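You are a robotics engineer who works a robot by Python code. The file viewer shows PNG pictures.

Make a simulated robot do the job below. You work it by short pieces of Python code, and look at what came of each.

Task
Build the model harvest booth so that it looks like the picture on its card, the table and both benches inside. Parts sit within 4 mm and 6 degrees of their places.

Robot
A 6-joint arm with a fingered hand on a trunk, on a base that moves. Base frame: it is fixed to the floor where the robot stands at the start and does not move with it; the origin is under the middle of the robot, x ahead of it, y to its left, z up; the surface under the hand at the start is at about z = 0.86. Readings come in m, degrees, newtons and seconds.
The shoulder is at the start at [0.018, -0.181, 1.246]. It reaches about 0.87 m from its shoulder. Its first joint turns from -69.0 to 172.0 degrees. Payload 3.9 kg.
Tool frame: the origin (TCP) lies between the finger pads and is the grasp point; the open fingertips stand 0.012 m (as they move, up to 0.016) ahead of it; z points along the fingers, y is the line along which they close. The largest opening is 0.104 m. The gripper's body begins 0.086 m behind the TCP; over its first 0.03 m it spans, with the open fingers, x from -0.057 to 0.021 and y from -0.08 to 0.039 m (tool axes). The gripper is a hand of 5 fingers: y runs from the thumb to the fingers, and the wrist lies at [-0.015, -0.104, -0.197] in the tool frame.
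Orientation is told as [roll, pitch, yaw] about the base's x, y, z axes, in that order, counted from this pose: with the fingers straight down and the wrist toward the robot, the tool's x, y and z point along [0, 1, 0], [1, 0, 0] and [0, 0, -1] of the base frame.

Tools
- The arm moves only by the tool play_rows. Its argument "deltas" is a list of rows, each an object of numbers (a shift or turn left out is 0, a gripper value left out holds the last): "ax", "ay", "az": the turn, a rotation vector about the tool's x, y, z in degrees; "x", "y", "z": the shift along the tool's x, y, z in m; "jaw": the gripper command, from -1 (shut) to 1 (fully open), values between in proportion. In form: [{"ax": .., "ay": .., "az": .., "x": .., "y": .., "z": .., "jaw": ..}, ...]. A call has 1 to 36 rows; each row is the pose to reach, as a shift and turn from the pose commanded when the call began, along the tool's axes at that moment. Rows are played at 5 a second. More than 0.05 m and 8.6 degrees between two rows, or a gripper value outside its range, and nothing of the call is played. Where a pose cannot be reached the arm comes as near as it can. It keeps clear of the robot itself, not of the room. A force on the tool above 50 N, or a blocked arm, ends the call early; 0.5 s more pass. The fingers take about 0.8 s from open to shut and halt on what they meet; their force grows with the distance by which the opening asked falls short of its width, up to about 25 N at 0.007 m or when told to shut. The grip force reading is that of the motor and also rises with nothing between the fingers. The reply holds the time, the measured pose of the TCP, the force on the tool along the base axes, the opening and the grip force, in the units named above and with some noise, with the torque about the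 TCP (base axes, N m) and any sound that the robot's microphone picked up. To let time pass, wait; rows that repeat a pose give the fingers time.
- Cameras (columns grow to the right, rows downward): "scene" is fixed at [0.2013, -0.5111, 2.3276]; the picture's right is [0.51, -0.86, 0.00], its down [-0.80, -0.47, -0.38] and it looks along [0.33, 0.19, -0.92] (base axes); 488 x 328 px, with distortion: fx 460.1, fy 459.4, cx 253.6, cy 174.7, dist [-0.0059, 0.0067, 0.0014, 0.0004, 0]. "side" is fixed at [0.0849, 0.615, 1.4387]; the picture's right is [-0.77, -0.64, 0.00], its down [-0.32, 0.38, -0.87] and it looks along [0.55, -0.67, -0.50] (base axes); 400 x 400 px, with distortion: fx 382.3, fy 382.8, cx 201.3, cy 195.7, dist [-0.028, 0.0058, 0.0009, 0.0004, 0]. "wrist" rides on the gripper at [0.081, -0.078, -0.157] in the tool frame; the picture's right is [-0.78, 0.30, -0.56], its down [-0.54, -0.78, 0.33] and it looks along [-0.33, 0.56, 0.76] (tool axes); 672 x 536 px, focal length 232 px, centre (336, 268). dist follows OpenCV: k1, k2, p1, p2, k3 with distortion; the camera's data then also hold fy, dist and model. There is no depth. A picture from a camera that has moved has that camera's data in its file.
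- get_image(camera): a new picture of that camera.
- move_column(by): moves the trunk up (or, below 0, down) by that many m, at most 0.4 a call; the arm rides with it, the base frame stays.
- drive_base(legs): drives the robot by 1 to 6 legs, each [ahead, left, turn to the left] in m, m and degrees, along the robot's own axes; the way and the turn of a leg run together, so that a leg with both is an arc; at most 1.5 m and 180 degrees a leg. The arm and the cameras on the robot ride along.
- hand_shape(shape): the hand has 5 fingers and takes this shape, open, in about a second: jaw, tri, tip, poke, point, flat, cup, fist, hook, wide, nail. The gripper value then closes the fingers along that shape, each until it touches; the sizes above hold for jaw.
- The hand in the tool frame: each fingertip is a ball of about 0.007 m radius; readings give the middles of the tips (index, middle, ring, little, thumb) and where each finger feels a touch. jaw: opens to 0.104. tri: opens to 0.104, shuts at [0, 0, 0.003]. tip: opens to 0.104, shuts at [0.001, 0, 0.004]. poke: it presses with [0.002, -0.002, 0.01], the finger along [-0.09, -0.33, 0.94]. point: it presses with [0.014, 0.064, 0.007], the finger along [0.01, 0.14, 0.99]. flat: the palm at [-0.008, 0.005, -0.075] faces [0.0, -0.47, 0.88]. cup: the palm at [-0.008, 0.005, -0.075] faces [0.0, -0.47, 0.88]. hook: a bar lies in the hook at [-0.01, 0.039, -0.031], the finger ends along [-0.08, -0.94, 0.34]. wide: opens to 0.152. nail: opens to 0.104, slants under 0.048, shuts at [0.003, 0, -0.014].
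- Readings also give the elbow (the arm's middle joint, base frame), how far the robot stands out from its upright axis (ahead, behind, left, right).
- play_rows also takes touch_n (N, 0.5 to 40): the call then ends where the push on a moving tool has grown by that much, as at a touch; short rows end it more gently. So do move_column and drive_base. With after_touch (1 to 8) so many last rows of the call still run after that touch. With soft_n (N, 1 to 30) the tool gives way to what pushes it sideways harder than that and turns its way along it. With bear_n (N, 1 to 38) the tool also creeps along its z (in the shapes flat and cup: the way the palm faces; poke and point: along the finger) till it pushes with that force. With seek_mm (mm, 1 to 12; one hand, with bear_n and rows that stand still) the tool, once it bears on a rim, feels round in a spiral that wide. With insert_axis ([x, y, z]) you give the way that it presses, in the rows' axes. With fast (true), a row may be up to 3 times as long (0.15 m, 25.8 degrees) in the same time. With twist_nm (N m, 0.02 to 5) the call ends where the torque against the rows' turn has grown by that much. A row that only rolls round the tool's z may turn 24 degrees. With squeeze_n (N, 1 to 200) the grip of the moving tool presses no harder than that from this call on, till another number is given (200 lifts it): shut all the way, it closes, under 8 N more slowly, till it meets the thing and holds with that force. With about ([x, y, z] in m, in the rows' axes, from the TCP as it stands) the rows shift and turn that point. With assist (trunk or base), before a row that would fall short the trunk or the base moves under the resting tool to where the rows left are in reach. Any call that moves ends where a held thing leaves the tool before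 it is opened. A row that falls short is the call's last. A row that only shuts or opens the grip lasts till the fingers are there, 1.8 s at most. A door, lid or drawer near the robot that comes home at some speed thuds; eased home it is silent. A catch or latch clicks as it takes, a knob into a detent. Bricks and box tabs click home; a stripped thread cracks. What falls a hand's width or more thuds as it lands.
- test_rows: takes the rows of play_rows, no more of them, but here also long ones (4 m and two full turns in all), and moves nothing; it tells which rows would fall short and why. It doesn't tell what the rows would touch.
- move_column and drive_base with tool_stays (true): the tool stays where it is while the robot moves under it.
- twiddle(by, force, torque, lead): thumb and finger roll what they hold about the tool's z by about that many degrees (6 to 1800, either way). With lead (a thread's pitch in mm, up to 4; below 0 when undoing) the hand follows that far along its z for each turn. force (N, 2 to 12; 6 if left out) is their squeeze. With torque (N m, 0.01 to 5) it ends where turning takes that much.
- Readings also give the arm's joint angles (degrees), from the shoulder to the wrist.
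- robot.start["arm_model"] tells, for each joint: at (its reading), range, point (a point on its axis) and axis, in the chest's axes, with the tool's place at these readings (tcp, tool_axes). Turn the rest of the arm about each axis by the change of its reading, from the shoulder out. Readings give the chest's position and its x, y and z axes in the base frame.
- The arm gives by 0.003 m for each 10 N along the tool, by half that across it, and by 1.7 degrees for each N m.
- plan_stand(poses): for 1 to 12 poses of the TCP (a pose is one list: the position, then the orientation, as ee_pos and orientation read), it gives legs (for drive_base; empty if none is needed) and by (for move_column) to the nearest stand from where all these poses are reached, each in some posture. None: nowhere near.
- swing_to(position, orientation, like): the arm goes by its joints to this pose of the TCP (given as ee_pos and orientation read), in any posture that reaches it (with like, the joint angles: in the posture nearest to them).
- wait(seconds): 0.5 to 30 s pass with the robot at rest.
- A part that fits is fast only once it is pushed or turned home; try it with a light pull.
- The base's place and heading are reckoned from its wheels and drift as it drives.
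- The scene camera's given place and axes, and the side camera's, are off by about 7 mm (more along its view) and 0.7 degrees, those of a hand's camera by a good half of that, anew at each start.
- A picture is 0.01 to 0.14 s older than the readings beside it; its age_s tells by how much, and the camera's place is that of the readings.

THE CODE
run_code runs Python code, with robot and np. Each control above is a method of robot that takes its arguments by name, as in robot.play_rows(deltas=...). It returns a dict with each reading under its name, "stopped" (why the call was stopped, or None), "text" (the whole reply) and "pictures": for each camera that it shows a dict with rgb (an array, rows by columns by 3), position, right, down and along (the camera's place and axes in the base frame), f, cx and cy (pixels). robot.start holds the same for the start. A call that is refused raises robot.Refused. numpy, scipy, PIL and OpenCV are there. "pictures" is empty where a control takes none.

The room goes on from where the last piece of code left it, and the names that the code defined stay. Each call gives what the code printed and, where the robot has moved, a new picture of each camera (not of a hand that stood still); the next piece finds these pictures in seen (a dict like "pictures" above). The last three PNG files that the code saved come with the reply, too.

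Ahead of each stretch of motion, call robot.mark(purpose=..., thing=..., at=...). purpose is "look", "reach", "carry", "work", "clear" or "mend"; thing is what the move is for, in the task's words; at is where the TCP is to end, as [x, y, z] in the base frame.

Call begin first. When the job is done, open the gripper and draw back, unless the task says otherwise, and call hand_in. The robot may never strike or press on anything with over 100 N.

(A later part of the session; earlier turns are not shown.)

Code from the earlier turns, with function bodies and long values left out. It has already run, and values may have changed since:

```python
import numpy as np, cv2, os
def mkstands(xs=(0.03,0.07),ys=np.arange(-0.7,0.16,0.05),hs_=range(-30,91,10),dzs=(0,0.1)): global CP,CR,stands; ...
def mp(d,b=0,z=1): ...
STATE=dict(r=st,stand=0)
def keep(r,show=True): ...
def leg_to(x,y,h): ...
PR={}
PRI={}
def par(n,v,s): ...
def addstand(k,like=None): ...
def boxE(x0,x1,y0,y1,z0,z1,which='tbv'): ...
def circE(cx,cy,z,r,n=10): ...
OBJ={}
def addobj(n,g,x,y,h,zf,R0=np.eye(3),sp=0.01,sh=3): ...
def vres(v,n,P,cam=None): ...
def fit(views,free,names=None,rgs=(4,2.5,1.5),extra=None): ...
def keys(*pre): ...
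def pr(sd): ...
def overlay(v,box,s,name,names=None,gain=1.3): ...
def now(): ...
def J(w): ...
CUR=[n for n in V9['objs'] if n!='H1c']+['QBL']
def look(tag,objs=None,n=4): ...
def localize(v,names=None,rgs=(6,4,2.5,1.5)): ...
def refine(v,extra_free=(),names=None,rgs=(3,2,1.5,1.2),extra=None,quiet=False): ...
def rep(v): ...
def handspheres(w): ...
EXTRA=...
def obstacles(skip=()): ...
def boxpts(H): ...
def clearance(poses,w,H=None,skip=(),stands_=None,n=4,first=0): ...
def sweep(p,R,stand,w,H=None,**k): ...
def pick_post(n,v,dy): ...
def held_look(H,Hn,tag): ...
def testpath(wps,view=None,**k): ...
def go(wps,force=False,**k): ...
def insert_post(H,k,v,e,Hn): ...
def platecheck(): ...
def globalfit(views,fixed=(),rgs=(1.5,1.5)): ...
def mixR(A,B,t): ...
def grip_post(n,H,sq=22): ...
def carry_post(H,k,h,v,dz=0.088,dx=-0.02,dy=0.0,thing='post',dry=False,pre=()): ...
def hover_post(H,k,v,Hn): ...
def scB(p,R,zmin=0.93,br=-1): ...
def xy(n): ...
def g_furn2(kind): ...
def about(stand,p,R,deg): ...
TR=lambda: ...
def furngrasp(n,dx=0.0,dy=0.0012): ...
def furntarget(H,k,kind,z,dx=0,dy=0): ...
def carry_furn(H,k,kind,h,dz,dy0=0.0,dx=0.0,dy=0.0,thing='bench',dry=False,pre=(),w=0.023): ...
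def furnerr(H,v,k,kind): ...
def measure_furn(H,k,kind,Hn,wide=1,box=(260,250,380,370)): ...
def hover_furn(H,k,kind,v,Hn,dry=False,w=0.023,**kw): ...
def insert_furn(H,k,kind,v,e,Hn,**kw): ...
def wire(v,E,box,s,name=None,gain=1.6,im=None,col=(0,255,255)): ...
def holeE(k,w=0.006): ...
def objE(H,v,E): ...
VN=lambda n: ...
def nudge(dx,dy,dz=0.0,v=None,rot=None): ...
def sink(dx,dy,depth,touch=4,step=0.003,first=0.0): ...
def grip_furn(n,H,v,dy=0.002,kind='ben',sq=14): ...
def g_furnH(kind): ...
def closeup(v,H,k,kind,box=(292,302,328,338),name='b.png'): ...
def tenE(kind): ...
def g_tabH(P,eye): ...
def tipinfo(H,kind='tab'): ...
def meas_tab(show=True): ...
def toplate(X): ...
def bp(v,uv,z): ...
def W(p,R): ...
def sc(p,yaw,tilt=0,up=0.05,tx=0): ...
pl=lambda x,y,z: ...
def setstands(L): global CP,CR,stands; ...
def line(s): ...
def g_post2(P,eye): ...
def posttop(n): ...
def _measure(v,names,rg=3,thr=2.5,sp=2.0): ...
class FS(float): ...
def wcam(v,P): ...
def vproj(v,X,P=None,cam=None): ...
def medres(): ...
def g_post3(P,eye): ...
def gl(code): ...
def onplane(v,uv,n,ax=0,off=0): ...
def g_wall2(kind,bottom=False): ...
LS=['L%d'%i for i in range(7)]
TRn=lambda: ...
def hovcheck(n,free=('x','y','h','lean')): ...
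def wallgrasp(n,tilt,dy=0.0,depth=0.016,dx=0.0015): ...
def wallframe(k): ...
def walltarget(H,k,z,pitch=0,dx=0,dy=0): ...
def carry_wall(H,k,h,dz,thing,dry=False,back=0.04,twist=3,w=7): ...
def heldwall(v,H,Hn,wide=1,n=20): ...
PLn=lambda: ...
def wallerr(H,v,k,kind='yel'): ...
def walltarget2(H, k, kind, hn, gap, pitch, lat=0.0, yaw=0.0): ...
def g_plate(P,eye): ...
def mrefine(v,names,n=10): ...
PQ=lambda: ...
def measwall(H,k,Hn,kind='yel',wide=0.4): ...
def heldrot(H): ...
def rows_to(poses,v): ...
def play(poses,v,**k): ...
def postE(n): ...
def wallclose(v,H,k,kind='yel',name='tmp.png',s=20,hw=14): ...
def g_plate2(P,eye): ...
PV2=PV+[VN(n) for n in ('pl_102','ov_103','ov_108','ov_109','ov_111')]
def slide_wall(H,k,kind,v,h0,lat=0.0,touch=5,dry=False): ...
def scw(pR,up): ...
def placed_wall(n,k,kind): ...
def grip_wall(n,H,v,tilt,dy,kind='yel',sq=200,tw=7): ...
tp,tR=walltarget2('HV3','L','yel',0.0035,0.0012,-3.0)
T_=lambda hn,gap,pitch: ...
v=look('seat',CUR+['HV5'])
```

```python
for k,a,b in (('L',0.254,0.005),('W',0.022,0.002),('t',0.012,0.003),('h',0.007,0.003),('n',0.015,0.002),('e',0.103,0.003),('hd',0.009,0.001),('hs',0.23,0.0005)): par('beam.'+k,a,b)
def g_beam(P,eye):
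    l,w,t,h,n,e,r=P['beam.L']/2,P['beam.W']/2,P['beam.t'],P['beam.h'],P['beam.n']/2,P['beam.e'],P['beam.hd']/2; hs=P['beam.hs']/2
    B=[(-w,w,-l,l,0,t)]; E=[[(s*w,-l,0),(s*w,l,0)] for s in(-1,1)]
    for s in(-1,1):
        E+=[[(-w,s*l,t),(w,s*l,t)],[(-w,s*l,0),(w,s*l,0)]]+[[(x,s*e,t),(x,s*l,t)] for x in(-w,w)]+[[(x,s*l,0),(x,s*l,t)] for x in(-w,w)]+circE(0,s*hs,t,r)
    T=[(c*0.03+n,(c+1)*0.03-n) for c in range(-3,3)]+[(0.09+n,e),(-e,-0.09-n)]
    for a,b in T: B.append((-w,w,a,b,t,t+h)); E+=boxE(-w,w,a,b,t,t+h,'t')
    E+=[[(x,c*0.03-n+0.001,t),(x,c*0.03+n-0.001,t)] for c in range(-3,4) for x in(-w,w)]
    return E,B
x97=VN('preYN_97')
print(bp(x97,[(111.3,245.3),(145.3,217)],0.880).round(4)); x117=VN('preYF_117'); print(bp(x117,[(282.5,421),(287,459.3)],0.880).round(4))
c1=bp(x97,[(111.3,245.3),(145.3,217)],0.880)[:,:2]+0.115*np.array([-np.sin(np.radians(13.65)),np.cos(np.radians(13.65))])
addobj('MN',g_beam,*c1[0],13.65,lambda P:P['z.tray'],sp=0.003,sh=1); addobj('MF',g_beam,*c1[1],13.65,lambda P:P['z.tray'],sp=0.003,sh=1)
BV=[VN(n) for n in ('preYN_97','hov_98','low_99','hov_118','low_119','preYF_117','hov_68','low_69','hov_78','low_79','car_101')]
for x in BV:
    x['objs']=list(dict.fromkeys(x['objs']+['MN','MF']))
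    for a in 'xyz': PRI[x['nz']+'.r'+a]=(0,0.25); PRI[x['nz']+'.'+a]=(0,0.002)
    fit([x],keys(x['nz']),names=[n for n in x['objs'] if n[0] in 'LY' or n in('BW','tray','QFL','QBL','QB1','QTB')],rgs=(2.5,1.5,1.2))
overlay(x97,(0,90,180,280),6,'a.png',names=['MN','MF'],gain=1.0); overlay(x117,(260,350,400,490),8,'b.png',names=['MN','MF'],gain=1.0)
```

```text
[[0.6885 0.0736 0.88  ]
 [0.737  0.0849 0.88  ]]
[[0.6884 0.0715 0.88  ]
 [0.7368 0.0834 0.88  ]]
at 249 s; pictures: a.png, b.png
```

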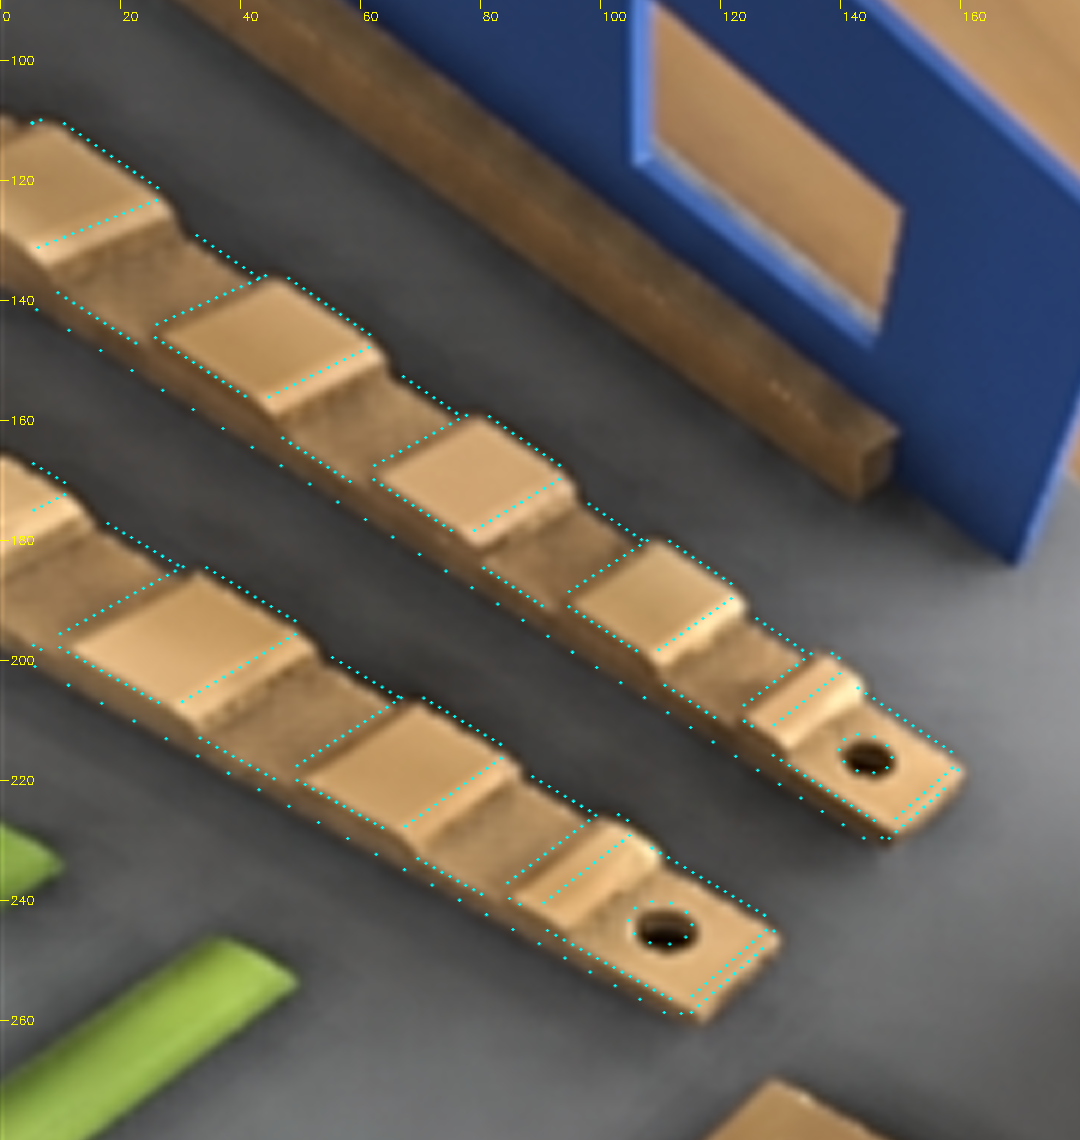

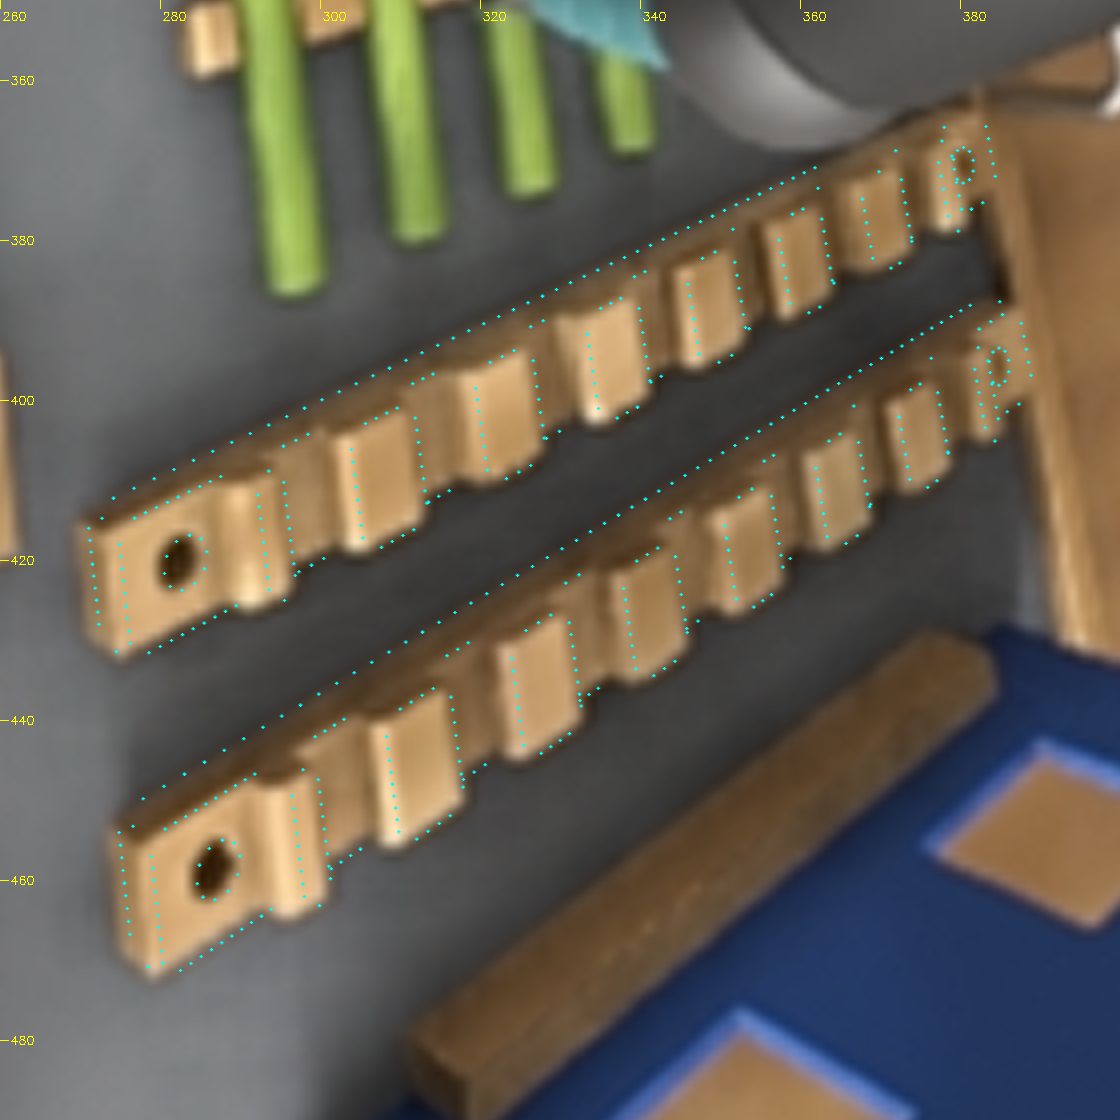

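```python
PR['beam.L']=0.257; PR['beam.e']=0.104
for n in ('MN','MF'): PR[n+'.y']-=0.001
fb=[k for k in PR if k[:5]=='beam.']+keys('MN')+keys('MF')
sd=fit(BV,fb,names=['MN','MF'],rgs=(3,2,1.5,1.2)); pr(sd)
fb2=fb+sum([keys(x['nz']) for x in BV],[])+keys('BW')
sd=fit(BV,fb2,names=['MN','MF','BW','YN','YF','tray','QFL','QBL','QB1']+LS,rgs=(1.5,1.2)); pr({k:s_ for k,s_ in sd.items() if k[:2]!='v_'})
for x in BV: rep(x)
overlay(VN('low_99'),(0,140,180,320),6,'a.png',names=['MN','MF'],gain=1.0); overlay(VN('low_69'),(350,110,440,240),8,'b.png',names=['MN','MF'],gain=1.0)
```

```text
beam.L 253.13±0.10; beam.W 20.26±0.03; beam.t 11.67±0.09; beam.h 0.01±0.00; beam.n 14.11±0.04; beam.e 102.50±0.05; beam.hd 9.03±0.09; beam.hs 227.55±0.13; MN.x 661.08±0.05; MN.y 182.10±0.04; MN.h 13.75±0.03; MF.x 709.83±0.04; MF.y 194.04±0.04; MF.h 13.69±0.03
beam.L 253.28±0.12; beam.W 20.29±0.03; beam.t 11.41±0.11; beam.h 0.01±0.00; beam.n 14.14±0.04; beam.e 102.50±0.05; beam.hd 9.02±0.09; beam.hs 227.60±0.14; MN.x 660.86±0.09; MN.y 182.37±0.10; MN.h 13.71±0.03; MF.x 709.56±0.09; MF.y 194.33±0.11; MF.h 13.70±0.03; BW.x 771.18±0.13; BW.y 215.48±0.13; BW.h 13.66±0.06; BW.lean -101.02±79.16
   res QBR:104/0.40 QB2:34/0.42 plate:245/0.34 QTB:121/0.22 MN:205/0.11 MF:258/0.08 BW:304/0.16 YN:223/0.37 YF:225/0.25 tray:95/0.20 QFL:124/0.27 QBL:96/0.20 QB1:93/0.13
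   res plate:82/64.63 QTB:70/0.30 MN:170/0.23 MF:235/0.11 BW:280/0.15 YN:195/0.51 YF:210/0.36 tray:63/0.32 QBL:132/0.16 QB1:97/0.14
   res plate:78/67.34 QTB:51/0.39 MN:177/0.19 MF:257/0.13 BW:330/0.10 YN:189/0.56 YF:182/0.39 tray:46/0.30 QBL:102/0.18 QB1:81/0.15
   res plate:57/0.67 MN:155/0.13 MF:226/0.11 BW:236/0.23 YF:159/0.16 tray:47/0.17 QBL:100/0.19
   res plate:25/0.61 MN:138/0.21 MF:234/0.14 BW:290/0.20 YF:150/0.15 tray:42/0.15 QBL:1/0.00
   res MN:205/0.16 MF:232/0.14 BW:288/0.23 tray:92/0.23
   res TB:95/0.44 B2:97/0.21 MN:149/0.18 MF:112/0.14 BW:231/0.24 YN:63/0.35 YF:62/0.42 tray:254/0.17
   res TB:91/0.77 B2:113/0.19 MN:154/0.20 MF:124/0.18 BW:250/0.22 YN:122/0.30 YF:81/0.25 tray:252/0.16
   res TB:124/0.49 MN:130/0.19 MF:75/0.18 BW:170/0.24 YN:148/0.59 YF:57/0.17 tray:226/0.19
   res TB:142/0.53 MN:138/0.19 MF:83/0.18 BW:236/0.22 YN:146/0.38 YF:11/0.06 tray:198/0.19
   res HW2:254/0.42 MN:41/0.22 MF:74/0.28 BW:198/0.44 YF:177/0.11 tray:186/0.19
at 249 s; pictures: a.png, b.png
```

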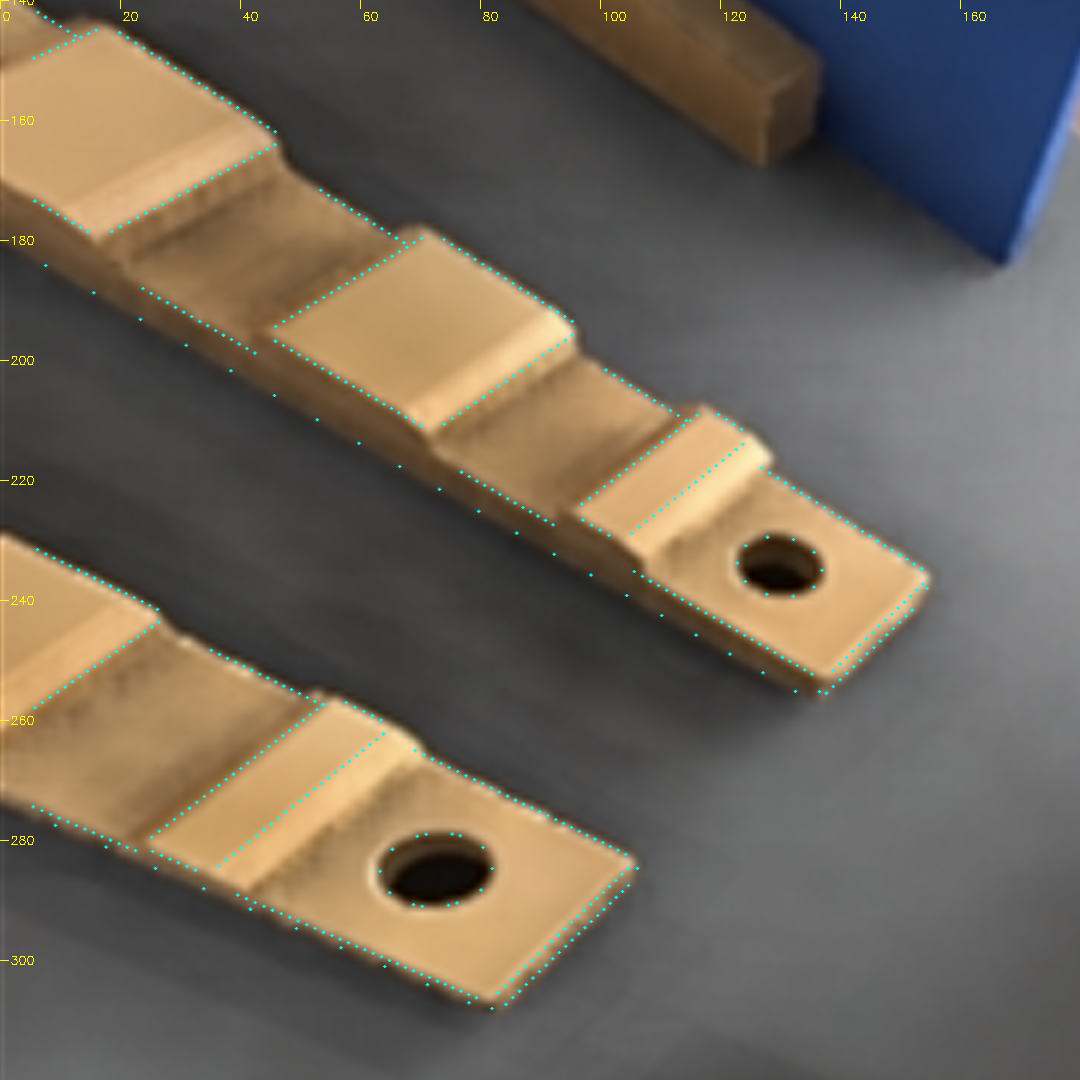

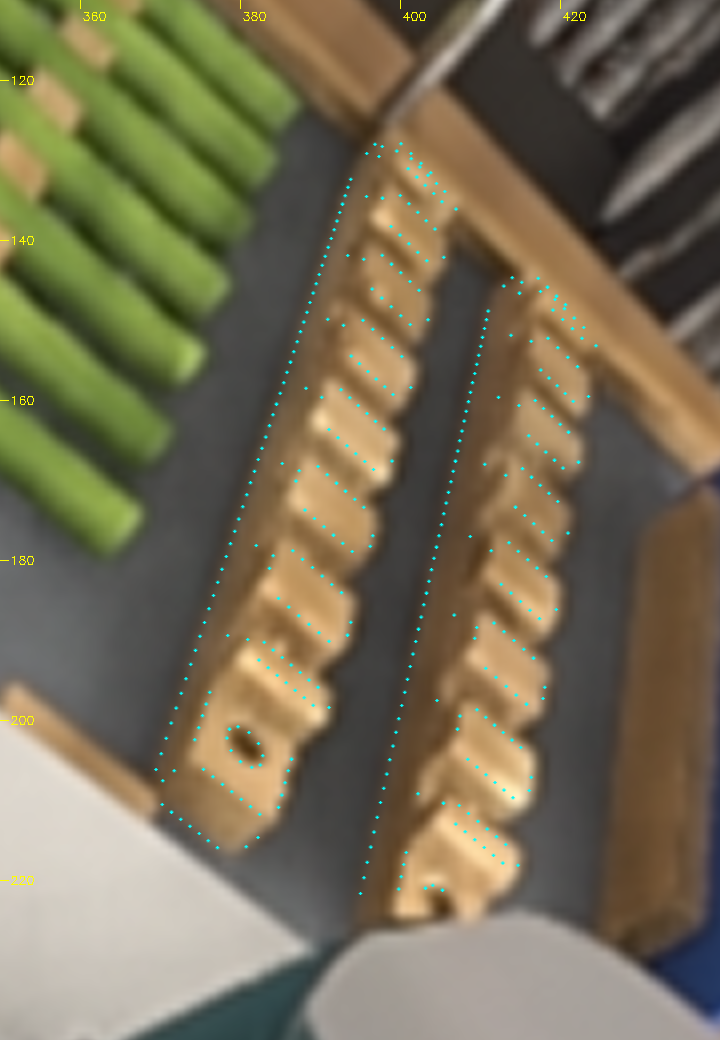

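```python
par('beam.th',0.007,0.002); par('beam.c',0.0025,0.001); par('beam.cz',0.0025,0.001); par('beam.p',0.03,0.0001)
def g_beam(P,eye):
    l,w,t,h,n,e,r=P['beam.L']/2,P['beam.W']/2,P['beam.t'],P['beam.th'],P['beam.n']/2,P['beam.e'],P['beam.hd']/2; hs=P['beam.hs']/2; c,cz,pt=P['beam.c'],P['beam.cz'],P['beam.p']
    B=[(-w,w,-l,l,0,t)]; E=[[(s*w,-l,0),(s*w,l,0)] for s in(-1,1)]
    for s in(-1,1):
        E+=[[(-w,s*l,t),(w,s*l,t)],[(-w,s*l,0),(w,s*l,0)]]+[[(x,s*e,t),(x,s*l,t)] for x in(-w,w)]+[[(x,s*l,0),(x,s*l,t)] for x in(-w,w)]+circE(0,s*hs,t,r)
    T=[(k*pt+n,(k+1)*pt-n) for k in range(-3,3)]+[(3*pt+n,e),(-e,-3*pt-n)]
    for a,b in T:
        B+=[(-w,w,a,b,t,t+h-cz),(-w,w,a+c,b-c,t,t+h)]; E+=boxE(-w,w,a+c,b-c,t,t+h,'t')+[[(-w,y,t+h-cz),(w,y,t+h-cz)] for y in(a,b)]
    E+=[[(x,k*pt-n+0.001,t),(x,k*pt+n-0.001,t)] for k in range(-3,4) for x in(-w,w)]
    return E,B
OBJ['MN']['g']=OBJ['MF']['g']=g_beam
PR['beam.hs']=0.23; PRI['beam.hs']=(0.23,0.00005); PR['beam.L']=0.2557; PR['beam.n']=0.013; PR['beam.e']=0.1055
for n in ('MN','MF'): PR[n+'.y']+=0.0012; PR[n+'.x']-=0.0003
fb=[k for k in PR if k[:5]=='beam.' and k!='beam.h']+keys('MN')+keys('MF')
sd=fit(BV,fb,names=['MN','MF'],rgs=(2,1.5,1.2,1.0)); pr(sd)
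for x in BV: print(x['name'],[round(float(np.median(np.abs(vres(x,n,PR)))),2) for n in('MN','MF')],end='; ')
overlay(VN('hov_98'),(0,140,180,320),6,'a.png',names=['MN','MF'],gain=1.0); overlay(x117,(260,350,400,490),8,'b.png',names=['MN','MF'],gain=1.0)
```

```text
beam.L 256.36±0.13; beam.W 20.25±0.03; beam.t 11.38±0.09; beam.n 12.67±0.06; beam.e 106.70±0.06; beam.hd 9.04±0.09; beam.hs 230.05±0.05; beam.th 8.68±0.09; beam.c 2.46±0.03; beam.cz 2.44±0.07; beam.p 30.03±0.02; MN.x 660.46±0.05; MN.y 183.86±0.06; MN.h 13.72±0.03; MF.x 709.15±0.04; MF.y 195.83±0.05; MF.h 13.71±0.03
preYN_97 [0.12, 0.14]; hov_98 [0.13, 0.13]; low_99 [0.12, 0.16]; hov_118 [0.14, 0.13]; low_119 [0.2, 0.14]; preYF_117 [0.15, 0.15]; hov_68 [0.14, 0.12]; low_69 [0.12, 0.11]; hov_78 [0.11, 0.11]; low_79 [0.12, 0.12]; car_101 [0.2, 0.23];
at 249 s; pictures: a.png, b.png
```

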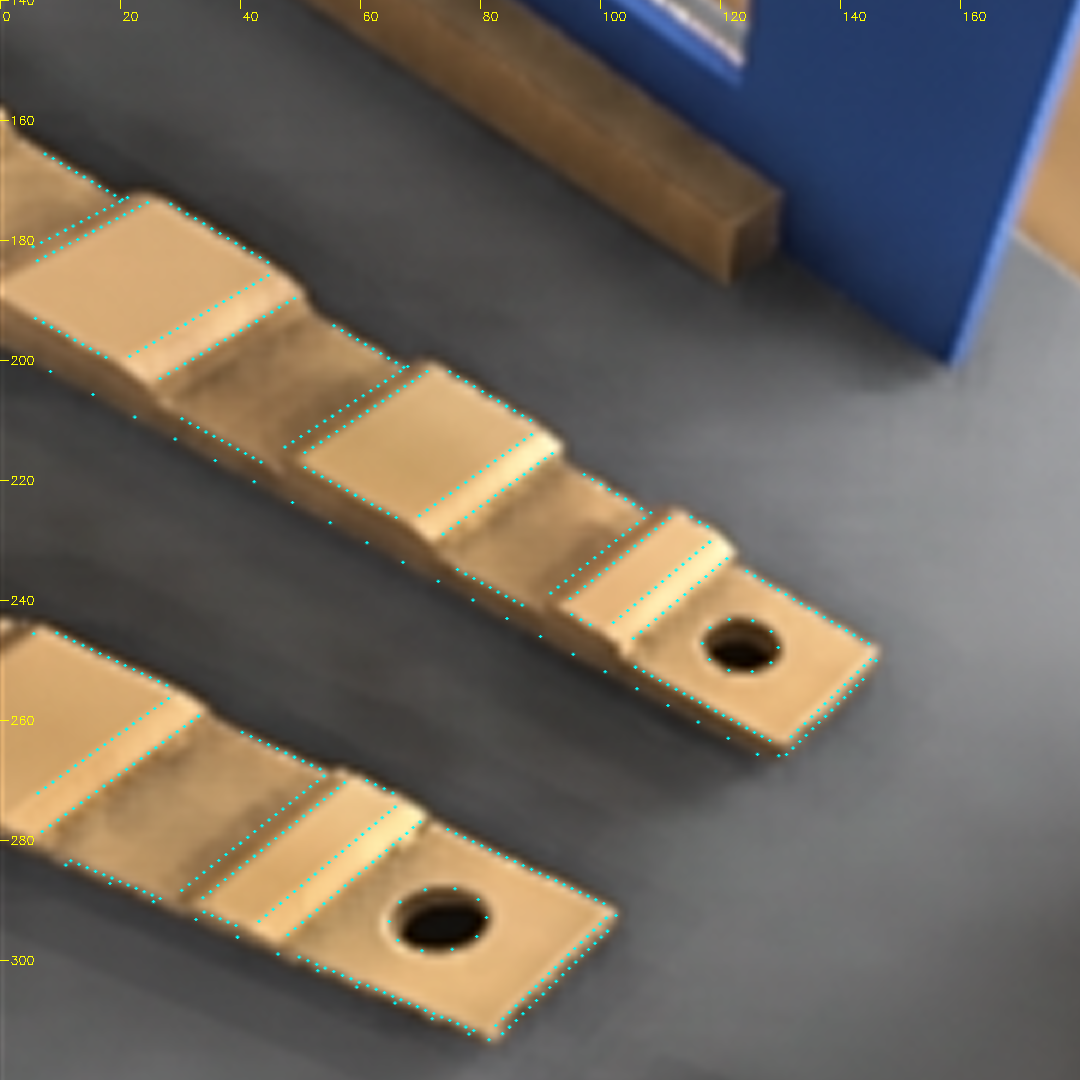

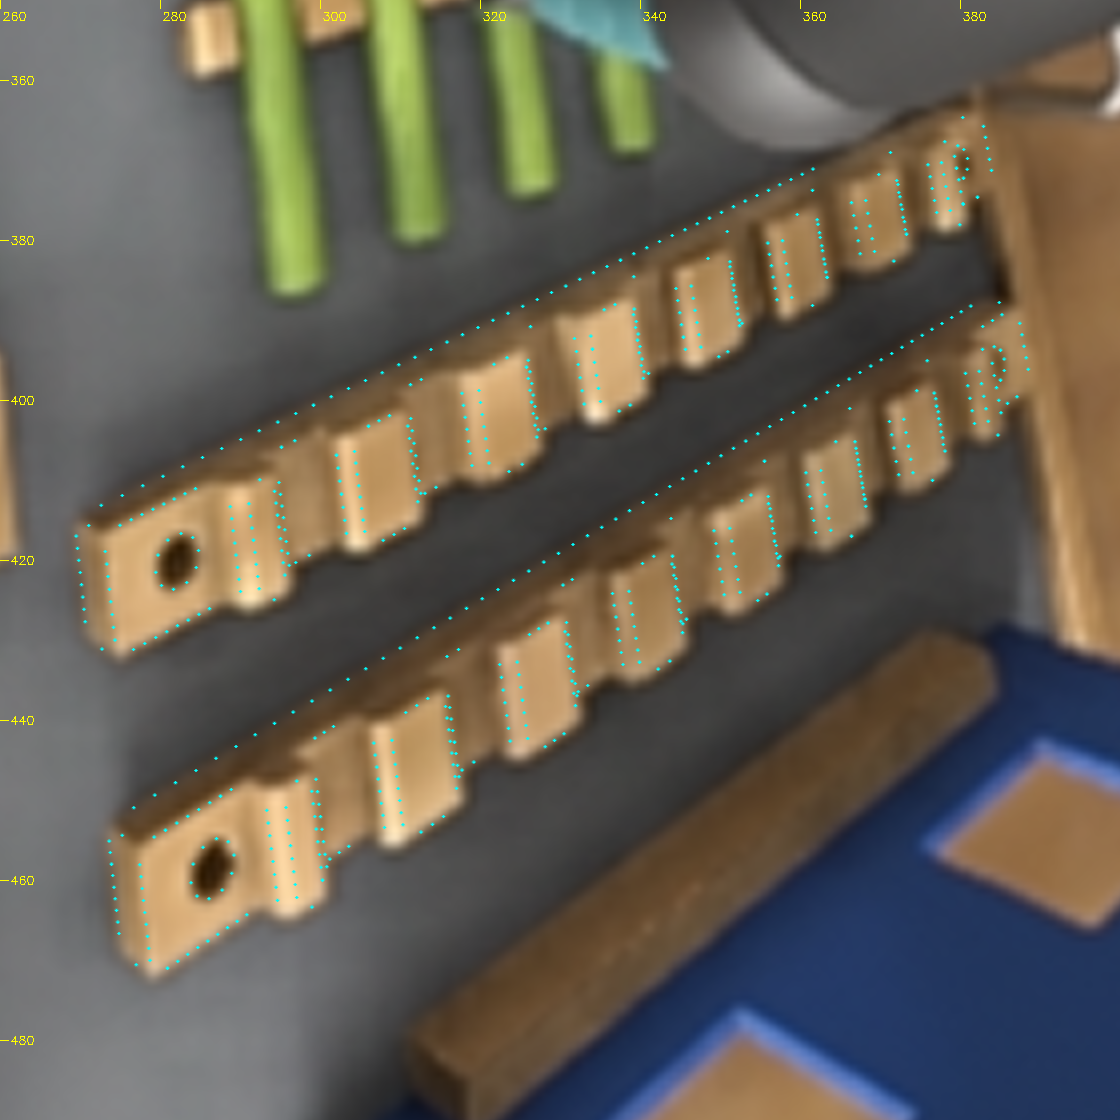

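```python
import inspect, time
print(EXTRA)
YS=np.arange(-0.5,0.06,0.05); HS=list(range(-30,121,10)); shp=mkstands(xs=(0.03,0.07),ys=YS,hs_=HS,dzs=(-0.1,0))
pB=OBJ['BW']['pose'](PR)[0]+[0,0,0.101]
q,Q=wallframe('B'); print(q, pB)
d={'Bpick':np.minimum(sc(pB,20.7,0,0.1),sc(pB,24,0,0.1)),'Bplace':np.minimum(sc(q+[0,0,0.101],8,0,0.06),sc(q+[0,0,0.2],8,0,0.06))}
pMN=OBJ['MN']['pose'](PR)[0]+[0,0,0.013]; pMF=OBJ['MF']['pose'](PR)[0]+[0,0,0.013]
qb=q.copy(); qb[2]=0.9994+0.013; qf=qb+OBJ['plate']['pose'](PR)[1]@[-0.16,0,0]
d['MF']=sc(pMF,13.7,0,0.1); d['MN']=sc(pMN,13.7,0,0.1); d['back']=sc(qb,2,0,0.06); d['front']=sc(qf,2,0,0.06)
print(HS)
mp(d,0,1); mp(d,0,0)
```

```text
{'handleR': (array([ 0.675, -0.203,  0.868]), array([[ 0.9711, -0.2385,  0.    ],
       [ 0.2385,  0.9711,  0.    ],
       [ 0.    ,  0.    ,  1.    ]]), [(-0.055, 0.055, -0.005, 0.005, 0, 0.058)]), 'handleL': (array([0.553, 0.3  , 0.868]), array([[ 0.9711, -0.2385,  0.    ],
       [ 0.2385,  0.9711,  0.    ],
       [ 0.    ,  0.    ,  1.    ]]), [(-0.055, 0.055, -0.005, 0.005, 0, 0.058)]), 'tabletop': (array([0.362, 0.   , 0.863]), array([[ 0.993 , -0.1184,  0.    ],
       [ 0.1184,  0.993 ,  0.    ],
       [ 0.    ,  0.    ,  1.    ]]), [(0, 0.8, -0.75, 0.38, -0.86, 0)]), 'card': (array([ 0.985, -0.49 ,  0.863]), array([[ 0.8549, -0.1874,  0.4837],
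       [ 0.1631,  0.9823,  0.0923],
       [-0.4924,  0.    ,  0.8704]]), [(0, 0.01, -0.215, 0.215, 0, 0.305)])}
[ 0.7989 -0.488   0.8794] [0.7712 0.2155 0.9706]
[-30, -20, -10, 0, 10, 20, 30, 40, 50, 60, 70, 80, 90, 100, 110, 120]
      Bpick            | Bplace           | MF               | MN               | back             | front           
-0.50 ................ | .....9981....... | ................ | ................ | .....9994....... | .......2........
-0.45 ................ | ....9996........ | ................ | ...............1 | ....8998........ | ......43........
-0.40 ................ | ...69994........ | ................ | .............25. | ...59996........ | .....65.........
-0.35 ..............1. | ...6998......... | .............23. | ............57.. | ...79993........ | .....72.........
-0.30 ............14.. | ...5996......... | ............55.. | ...........685.. | ...6998......... | ....85..........
-0.25 ...........36... | ...2795......... | ...........67... | .........3797... | ...5896......... | ...984..........
-0.20 ..........473... | ....574......... | ..........795... | ........48994... | ....785......... | ..997...........
-0.15 .........486.... | .....54......... | .........798.... | ........8997.... | ....464......... | .8997...........
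-0.10 ........4883.... | ......3......... | ........7995.... | ........9994.... | .....44......... | 59996...........
-0.05 .......2797..... | ................ | .......6998..... | ........997..... | ......2......... | .6996...........
-0.00 .......6993..... | ................ | ......59995..... | .......9993..... | ................ | ..676...........
 0.05 ......4897...... | ................ | ......8998...... | .......996...... | ................ | ...45...........
      Bpick            | Bplace           | MF               | MN               | back             | front           
-0.50 ................ | ....58411....... | ................ | ................ | ....59743....... | ................
-0.45 ................ | ....9732........ | ...............1 | ..............4. | ....8976........ | ................
-0.40 ................ | ...69644........ | .............23. | ............462. | ...59974........ | ................
-0.35 .............3.. | ...7975......... | ............55.. | ...........685.. | ...8998......... | ................
-0.30 ............53.. | ...6986......... | ...........672.. | ..........798... | ..37997......... | .....1..........
-0.25 ..........265... | ...5885......... | .........2796... | ........48995... | ...6995......... | ...312..........
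-0.20 .........3772... | ...2674......... | ........3898.... | ........8997.... | ...4784......... | ..645...........
-0.15 ........2785.... | ....453......... | .......38995.... | ........9984.... | ....564......... | .8866...........
-0.10 ........7971.... | .....33......... | .......7998..... | ........997..... | ....143......... | 59985...........
-0.05 .......6996..... | ......1......... | ......59995..... | ........973..... | ......2......... | 27985...........
-0.00 ......48982..... | ................ | ......7998...... | .......996...... | ................ | .3775...........
 0.05 ......7996...... | ................ | ......9995...... | .......982...... | ................ | ..254...........
at 249 s; pictures: none, as the robot has not moved
```

```python
YS=np.arange(-0.5,0.06,0.05); HS=list(range(-30,121,10)); shp=mkstands(xs=(0.03,0.07),ys=YS,hs_=HS,dzs=(-0.1,0))
pL=lambda n:OBJ[n]['pose'](PR)[0]+[0,0,0.007]
pq,pQ=OBJ['plate']['pose'](PR)
tg=lambda y:pq+pQ@[0,y,0.12+0.0114+0.006+0.005]
d2={'L0':sc(pL('L0'),103.7,0,0.1),'L6':sc(pL('L6'),103.7,0,0.1),'p-90':sc(tg(-0.09),90,0,0.06),'p0':sc(tg(0),90,0,0.06),'p+90':sc(tg(0.09),90,0,0.06)}
print(HS)
mp(d2,0,1); mp(d2,0,0); mp(d2,1,1); mp(d2,1,0)
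d3={'L0':sc(pL('L0'),-76.3,0,0.1),'L6':sc(pL('L6'),-76.3,0,0.1),'p-90':sc(tg(-0.09),-90,0,0.06),'p0':sc(tg(0),-90,0,0.06),'p+90':sc(tg(0.09),-90,0,0.06)}
mp(d3,0,1); mp(d3,0,0)
```

```text
[-30, -20, -10, 0, 10, 20, 30, 40, 50, 60, 70, 80, 90, 100, 110, 120]
      L0               | L6               | p-90             | p0               | p+90            
-0.50 ...........577.. | ................ | ...3137......... | ...44366........ | ....56585.......
-0.45 ..........6993.. | ..............23 | ...3136......... | ...43374........ | ....65582.......
-0.40 ........27996... | .............56. | ...2135......... | ...33372........ | ....5466........
-0.35 ........7998.... | ...........377.. | ....134......... | ....236......... | ....5375........
-0.30 ........9996.... | ..........5896.. | .....24......... | ....335......... | ....4373........
-0.25 ........997..... | .........6998... | ......3......... | .....35......... | ....336.........
-0.20 ........985..... | .........9995... | ................ | .....13......... | .....35.........
-0.15 .......797...... | .........997.... | ................ | .......1........ | .....24.........
-0.10 .......783...... | ........9984.... | ................ | ................ | ......11........
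-0.05 ......496....... | ........996..... | ................ | ................ | ................
-0.00 .....2583....... | ........972..... | ................ | ................ | ................
 0.05 .....176........ | .......685...... | ................ | ................ | ................
      L0               | L6               | p-90             | p0               | p+90            
-0.50 ..........6984.. | ...............3 | ..2...4......... | ...3...6........ | ....41.25.......
-0.45 ........17997... | .............45. | ......5......... | ...2..14........ | ....2..51.......
-0.40 ........69983... | ...........1673. | ......5......... | ...1..3......... | ...31..6........
-0.35 ........8896.... | ..........4896.. | ......4......... | ...1..4......... | ...3..14........
-0.30 ........567..... | .........6998... | ......3......... | ......4......... | ...1..23........
-0.25 ........375..... | ........59995... | ................ | ......2......... | ......2.........
-0.20 ........37...... | .........897.... | ................ | ................ | ....0.1.........
-0.15 ........54...... | .........684.... | ................ | ................ | ................
-0.10 .......16....... | ........356..... | ................ | ................ | ................
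-0.05 .......43....... | ........273..... | ................ | ................ | ................
-0.00 .......6........ | ........25...... | ................ | ................ | ................
 0.05 ......34........ | ........70...... | ................ | ................ | ................
      L0               | L6               | p-90             | p0               | p+90            
-0.50 ............56.. | ................ | ....4474........ | ....3667........ | .....4886.......
-0.45 ..........3773.. | ...............1 | ....3463........ | ....2566........ | .....5785.......
-0.40 .........4786... | .............14. | .....352........ | .....575........ | .....5672.......
-0.35 ........4898.... | ............46.. | .....241........ | .....464........ | .....466........
-0.30 .......48996.... | ...........675.. | ......22........ | .....243........ | .....365........
-0.25 .......7998..... | .........2797... | ................ | ......22........ | ......44........
-0.20 .......9995..... | ........37995... | ................ | .......0........ | ......23........
-0.15 ......8997...... | ........8997.... | ................ | ................ | .......1........
-0.10 ......6894...... | ........9993.... | ................ | ................ | ................
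-0.05 .....5697....... | .......9996..... | ................ | ................ | ................
-0.00 .....4694....... | .......8982..... | ................ | ................ | ................
 0.05 ....3377........ | .......896...... | ................ | ................ | ................
      L0               | L6               | p-90             | p0               | p+90            
-0.50 ..........2784.. | ................ | ......14........ | ....4105........ | .....5236.......
-0.45 .........4796... | ..............4. | ......12........ | ....3.06........ | ....13134.......
-0.40 ........48983... | ............463. | ....1.1......... | ....3.14........ | ....12141.......
-0.35 .......58996.... | ...........675.. | ................ | ....1.03........ | .....116........
-0.30 .......77880.... | .........1798... | .......1........ | .......3........ | .....105........
-0.25 .......6585..... | ........37995... | ................ | .......2........ | .....1.4........
-0.20 .......347...... | ........8997.... | ................ | .......1........ | .......3........
-0.15 ......1265...... | ........8894.... | ................ | ................ | .......1........
-0.10 .......27....... | ........577..... | ................ | ................ | ................
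-0.05 .......45....... | .......3483..... | ................ | ................ | ................
-0.00 .......7........ | .......146...... | ................ | ................ | ................
 0.05 ......25........ | .......172...... | ................ | ................ | ................
      L0               | L6               | p-90             | p0               | p+90            
-0.50 ................ | ................ | ................ | ................ | ................
-0.45 ................ | ................ | ................ | ................ | ................
-0.40 ................ | ................ | ...41........... | ....1........... | ................
-0.35 ................ | ................ | ...52........... | ....2........... | ................
-0.30 ................ | ................ | ...53........... | ....2........... | ....3...........
-0.25 ................ | ................ | ...451.......... | ....4........... | ....3...........
-0.20 ................ | ................ | ....63.......... | ....51.......... | ....4...........
-0.15 ................ | ................ | ....463......... | ....53.......... | ....51..........
-0.10 ................ | ................ | .....44......... | ....362......... | ....43..........
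-0.05 ................ | ................ | ......2......... | .....45......... | ....2612........
-0.00 ................ | ................ | ................ | ......3......... | .....45.........
 0.05 ................ | ................ | ................ | .......0........ | ......4.........
      L0               | L6               | p-90             | p0               | p+90            
-0.50 ................ | ................ | ................ | ................ | ................
-0.45 ................ | ................ | ................ | ................ | ................
-0.40 ................ | ................ | ................ | ................ | ................
-0.35 ................ | ................ | ...1............ | ................ | ................
-0.30 ................ | ................ | ...3............ | ...2............ | ................
-0.25 ................ | ................ | ...51........... | ...4............ | ................
-0.20 ................ | ................ | ...44........... | ...41........... | ................
-0.15 ................ | ................ | ....52.......... | ....3........... | ....1...........
-0.10 ................ | ................ | ....252......... | ....52.......... | ....4...........
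-0.05 ................ | ................ | .....23......... | ....251......... | ....42..........
-0.00 ................ | ................ | ................ | .....33......... | .....50.........
 0.05 ................ | ................ | ................ | ......1......... | .....34.........
at 249 s; pictures: none, as the robot has not moved
```

```python
p0,R0=now(); print(p0, STATE['r']['robot x, y, heading'])
placed_wall('QWL','L','yel')
for n in ('MN','MF'):
    if n not in CUR: CUR.append(n)
tgt=p0+[0,0,0.09]
stand=(0.068,-0.20,71)
sweep(tgt,R0,stand,0.026)
robot.mark(purpose='clear',thing='left yellow wall',at=tgt.tolist())
r=go([(p0+[0,0,0.025],R0,0.015),(tgt,R0)],pre=[dict(jaw=J(0.026))],sm=1.5)
v=look('rel'); mrefine(v,[n for n in PQ() if n!='QWL'],n=6); refine(v,extra_free=keys('QWL'),names=PQ()); PV2.append(v)
overlay(v,(60,150,620,520),2,'a.png',gain=1.3)
```

```text
[ 0.7316 -0.3823  0.9815] [0.0937, -0.4466, 44.5]
   base gap 0.015   clear: hand-QWL 61mm@1, hand-QBL 73mm@0, hand-QFL 89mm@0, arm-QFL 130mm@14
rows 5 err 0.0000 sv 0.064 margin 23 maxdq 3 elbowz 1.140 W1z 1.209 qend [ 31.  47.  85.  80. -92. -47.]
  t 251.6 stop:  F [0.4, 0.5, -0.9] w 0.0266 gf 0.0 miss [-0.5  1.9 -0.2] [-0.15 -0.11  0.21] []
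rel_126 dp [-0.1 -1.1  1. ] dr [ 0.08 -0.03  0.01]
   res QBL:66/0.30 QFL:65/0.22 QB1:134/0.29 QB2:154/0.20 QTB:201/0.15
rel_126 dp [-0.1 -1.1  1. ] dr [ 0.07 -0.03  0.01]
QWL.x 0.74±0.40; QWL.rx -0.27±0.10; QWL.y 0.19±0.22; QWL.ry 0.12±0.32; QWL.z 0.52±0.62; QWL.rz 0.25±0.16
   res QBL:66/0.30 QFL:65/0.23 QB1:134/0.28 QB2:154/0.19 QTB:201/0.15 QWL:205/0.13
at 252 s; pictures: scene, wrist, side, a.png
```

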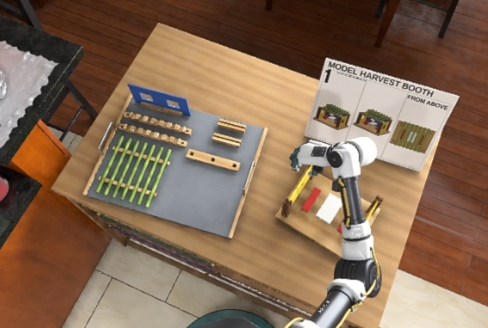

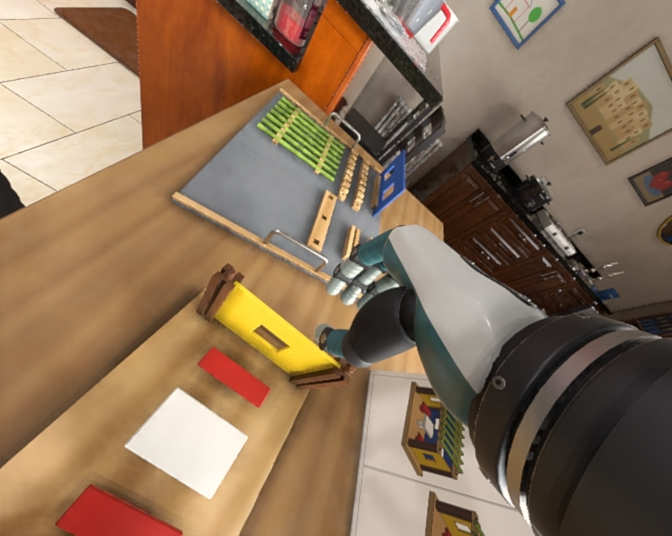

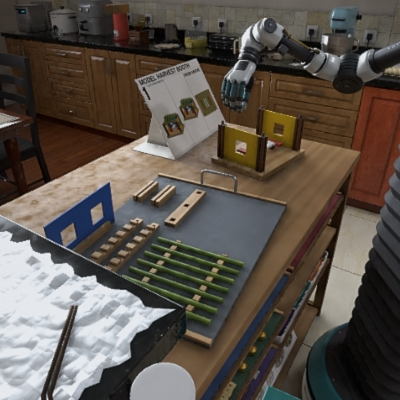

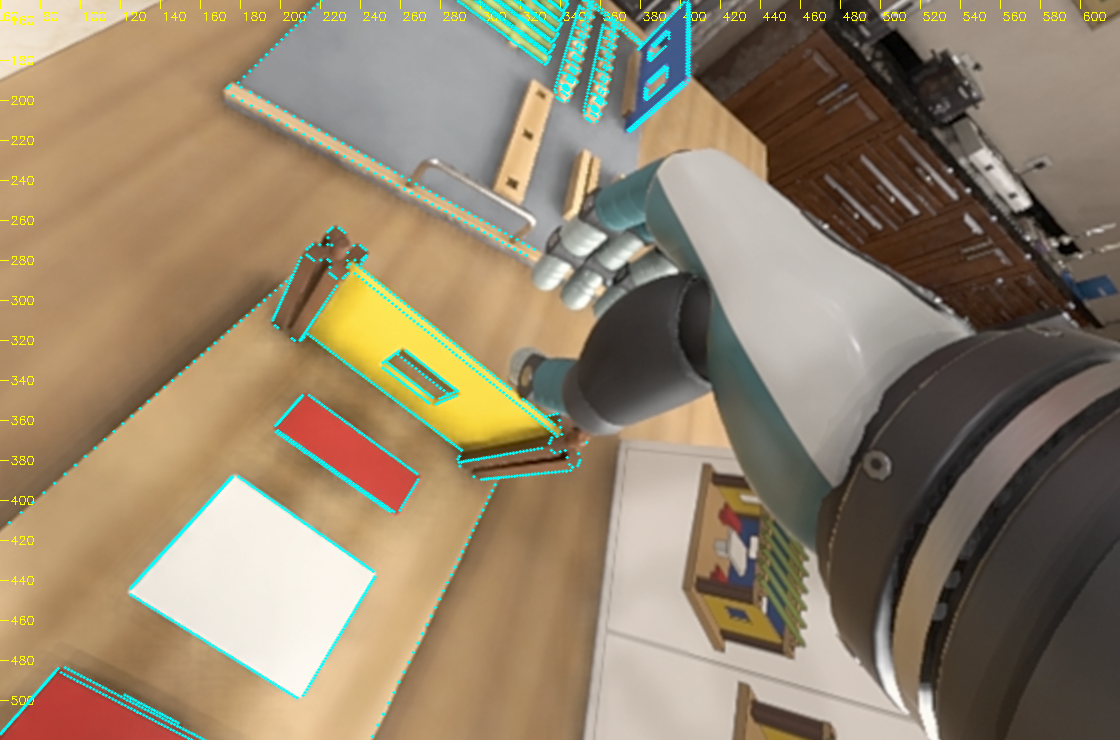

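```python
HS=list(range(-20,100,5))
print(' '*18,''.join(str(abs(h)//10%10) if h%10==0 else ' ' for h in HS))
for y in (-0.17,-0.2,-0.23):
  for b in (0.03,0.045):
    x=0.076-0.12*y-b; setstands([(x,y,h,0) for h in HS]); print('x %.3f y %.2f'%(x,y))
    for k,s in {'Bpick':np.minimum(sc(pB,20.7,0,0.1),sc(pB,24,0,0.1)),'Bplace':np.minimum(sc(q+[0,0,0.101],8,0,0.06),sc(q+[0,0,0.2],8,0,0.06)),'MF':sc(pMF,13.7,0,0.1),'MN':sc(pMN,13.7,0,0.1),'back':sc(qb,2,0,0.06),'front':sc(qf,2,0,0.06)}.items():
        print('   %-15s'%k,line(s))
```

```text
2 1 0 1 2 3 4 5 6 7 8 9 
x 0.066 y -0.17
   Bpick           ................257775..
   Bplace          ......35664.............
   MF              ...............36799963.
   MN              .............478999986..
   back            .....256765.............
   front           .9999974................
x 0.051 y -0.17
   Bpick           .................35675..
   Bplace          .......3554.............
   MF              ................4689863.
   MN              .............257999986..
   back            ......256652............
   front           79999985................
x 0.070 y -0.20
   Bpick           ..................46763.
   Bplace          .....256764.............
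   MF              .................578985.
   MN              ..............468999974.
   back            .....578875.............
   front           ..999975................
x 0.055 y -0.20
   Bpick           ..................25664.
   Bplace          ......256651............
   MF              .................367885.
   MN              ...............57899974.
   back            .....0567763............
   front           ..9999862...............
x 0.074 y -0.23
   Bpick           ...................35652
   Bplace          .....468875.............
   MF              ..................467874
   MN              ................57999973
   back            ....36899861............
   front           ...999862...............
x 0.059 y -0.23
   Bpick           ....................4552
   Bplace          ......467752............
   MF              ...................56774
   MN              ................46899963
   back            .....4678864............
   front           ...999874...............
at 252 s; pictures: none, as the robot has not moved
```

```python
def legs_to(pts):
    r0=STATE['r']; L=[]; cur=list(r0['robot x, y, heading'])
    for p in pts:
        STATE['r']=dict(r0,**{'robot x, y, heading':cur}); L.append(leg_to(*p)); cur=list(p)
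    STATE['r']=r0; return L
def driveN(pts,**k):
    r=keep(robot.drive_base(legs=legs_to(pts),**k)); STATE['stand']+=1; addstand(STATE['stand'],STATE['stand']-1); return r
p0,R0=now(); s0=STATE['r']['robot x, y, heading']; s1=(0.066,-0.195,79)
mid=((s0[0]+s1[0])/2-0.004,(s0[1]+s1[1])/2,(s0[2]+s1[2])/2)
print(legs_to([mid,s1])); sweep(p0,R0,s1,0.026)
robot.mark(purpose='reach',thing='blue wall',at=wallgrasp('BW',0,dy=-0.006)[0].tolist())
r=driveN([mid,s1])
v=look('st'); localize(v,TRn()+['MN','MF'],rgs=(10,7,4,2.5,1.5)); overlay(v,(100,60,560,420),2.4,'a.png')
```

```text
[[0.0902625219032085, 0.09010794065756844, 17.25], [0.11562033472375677, 0.05172446757340248, 17.25]]
   base gap 0.011   clear: hand-QWL 61mm@1, hand-QBL 74mm@0, hand-QFL 88mm@0, arm-QFL 125mm@12
stopped: None | clock=254.5 ee_pos=[0.5473, 0.2258, 1.0702] orient=[1.8, -5.1, 132.9] ft_for=[0.2, -0.1, -0.1] torque=[-0.05, 0.01, -0.01] grippe=0.0266 grasp_=0.1 joint=[31.3, 46.1, 0.0, 86.0, 79.4, -92.5, -46.2] robot=[0.0589, -0.1976, 79.6]
st20.x -2.39±1.41; st20.y 10.88±1.04; st20.h 1.07±0.10; v_st_127.z 1.60±0.20
   res BW:145/0.34 tray:150/0.39 MN:328/0.14 MF:253/0.16
at 255 s; pictures: scene, wrist, side, a.png
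```

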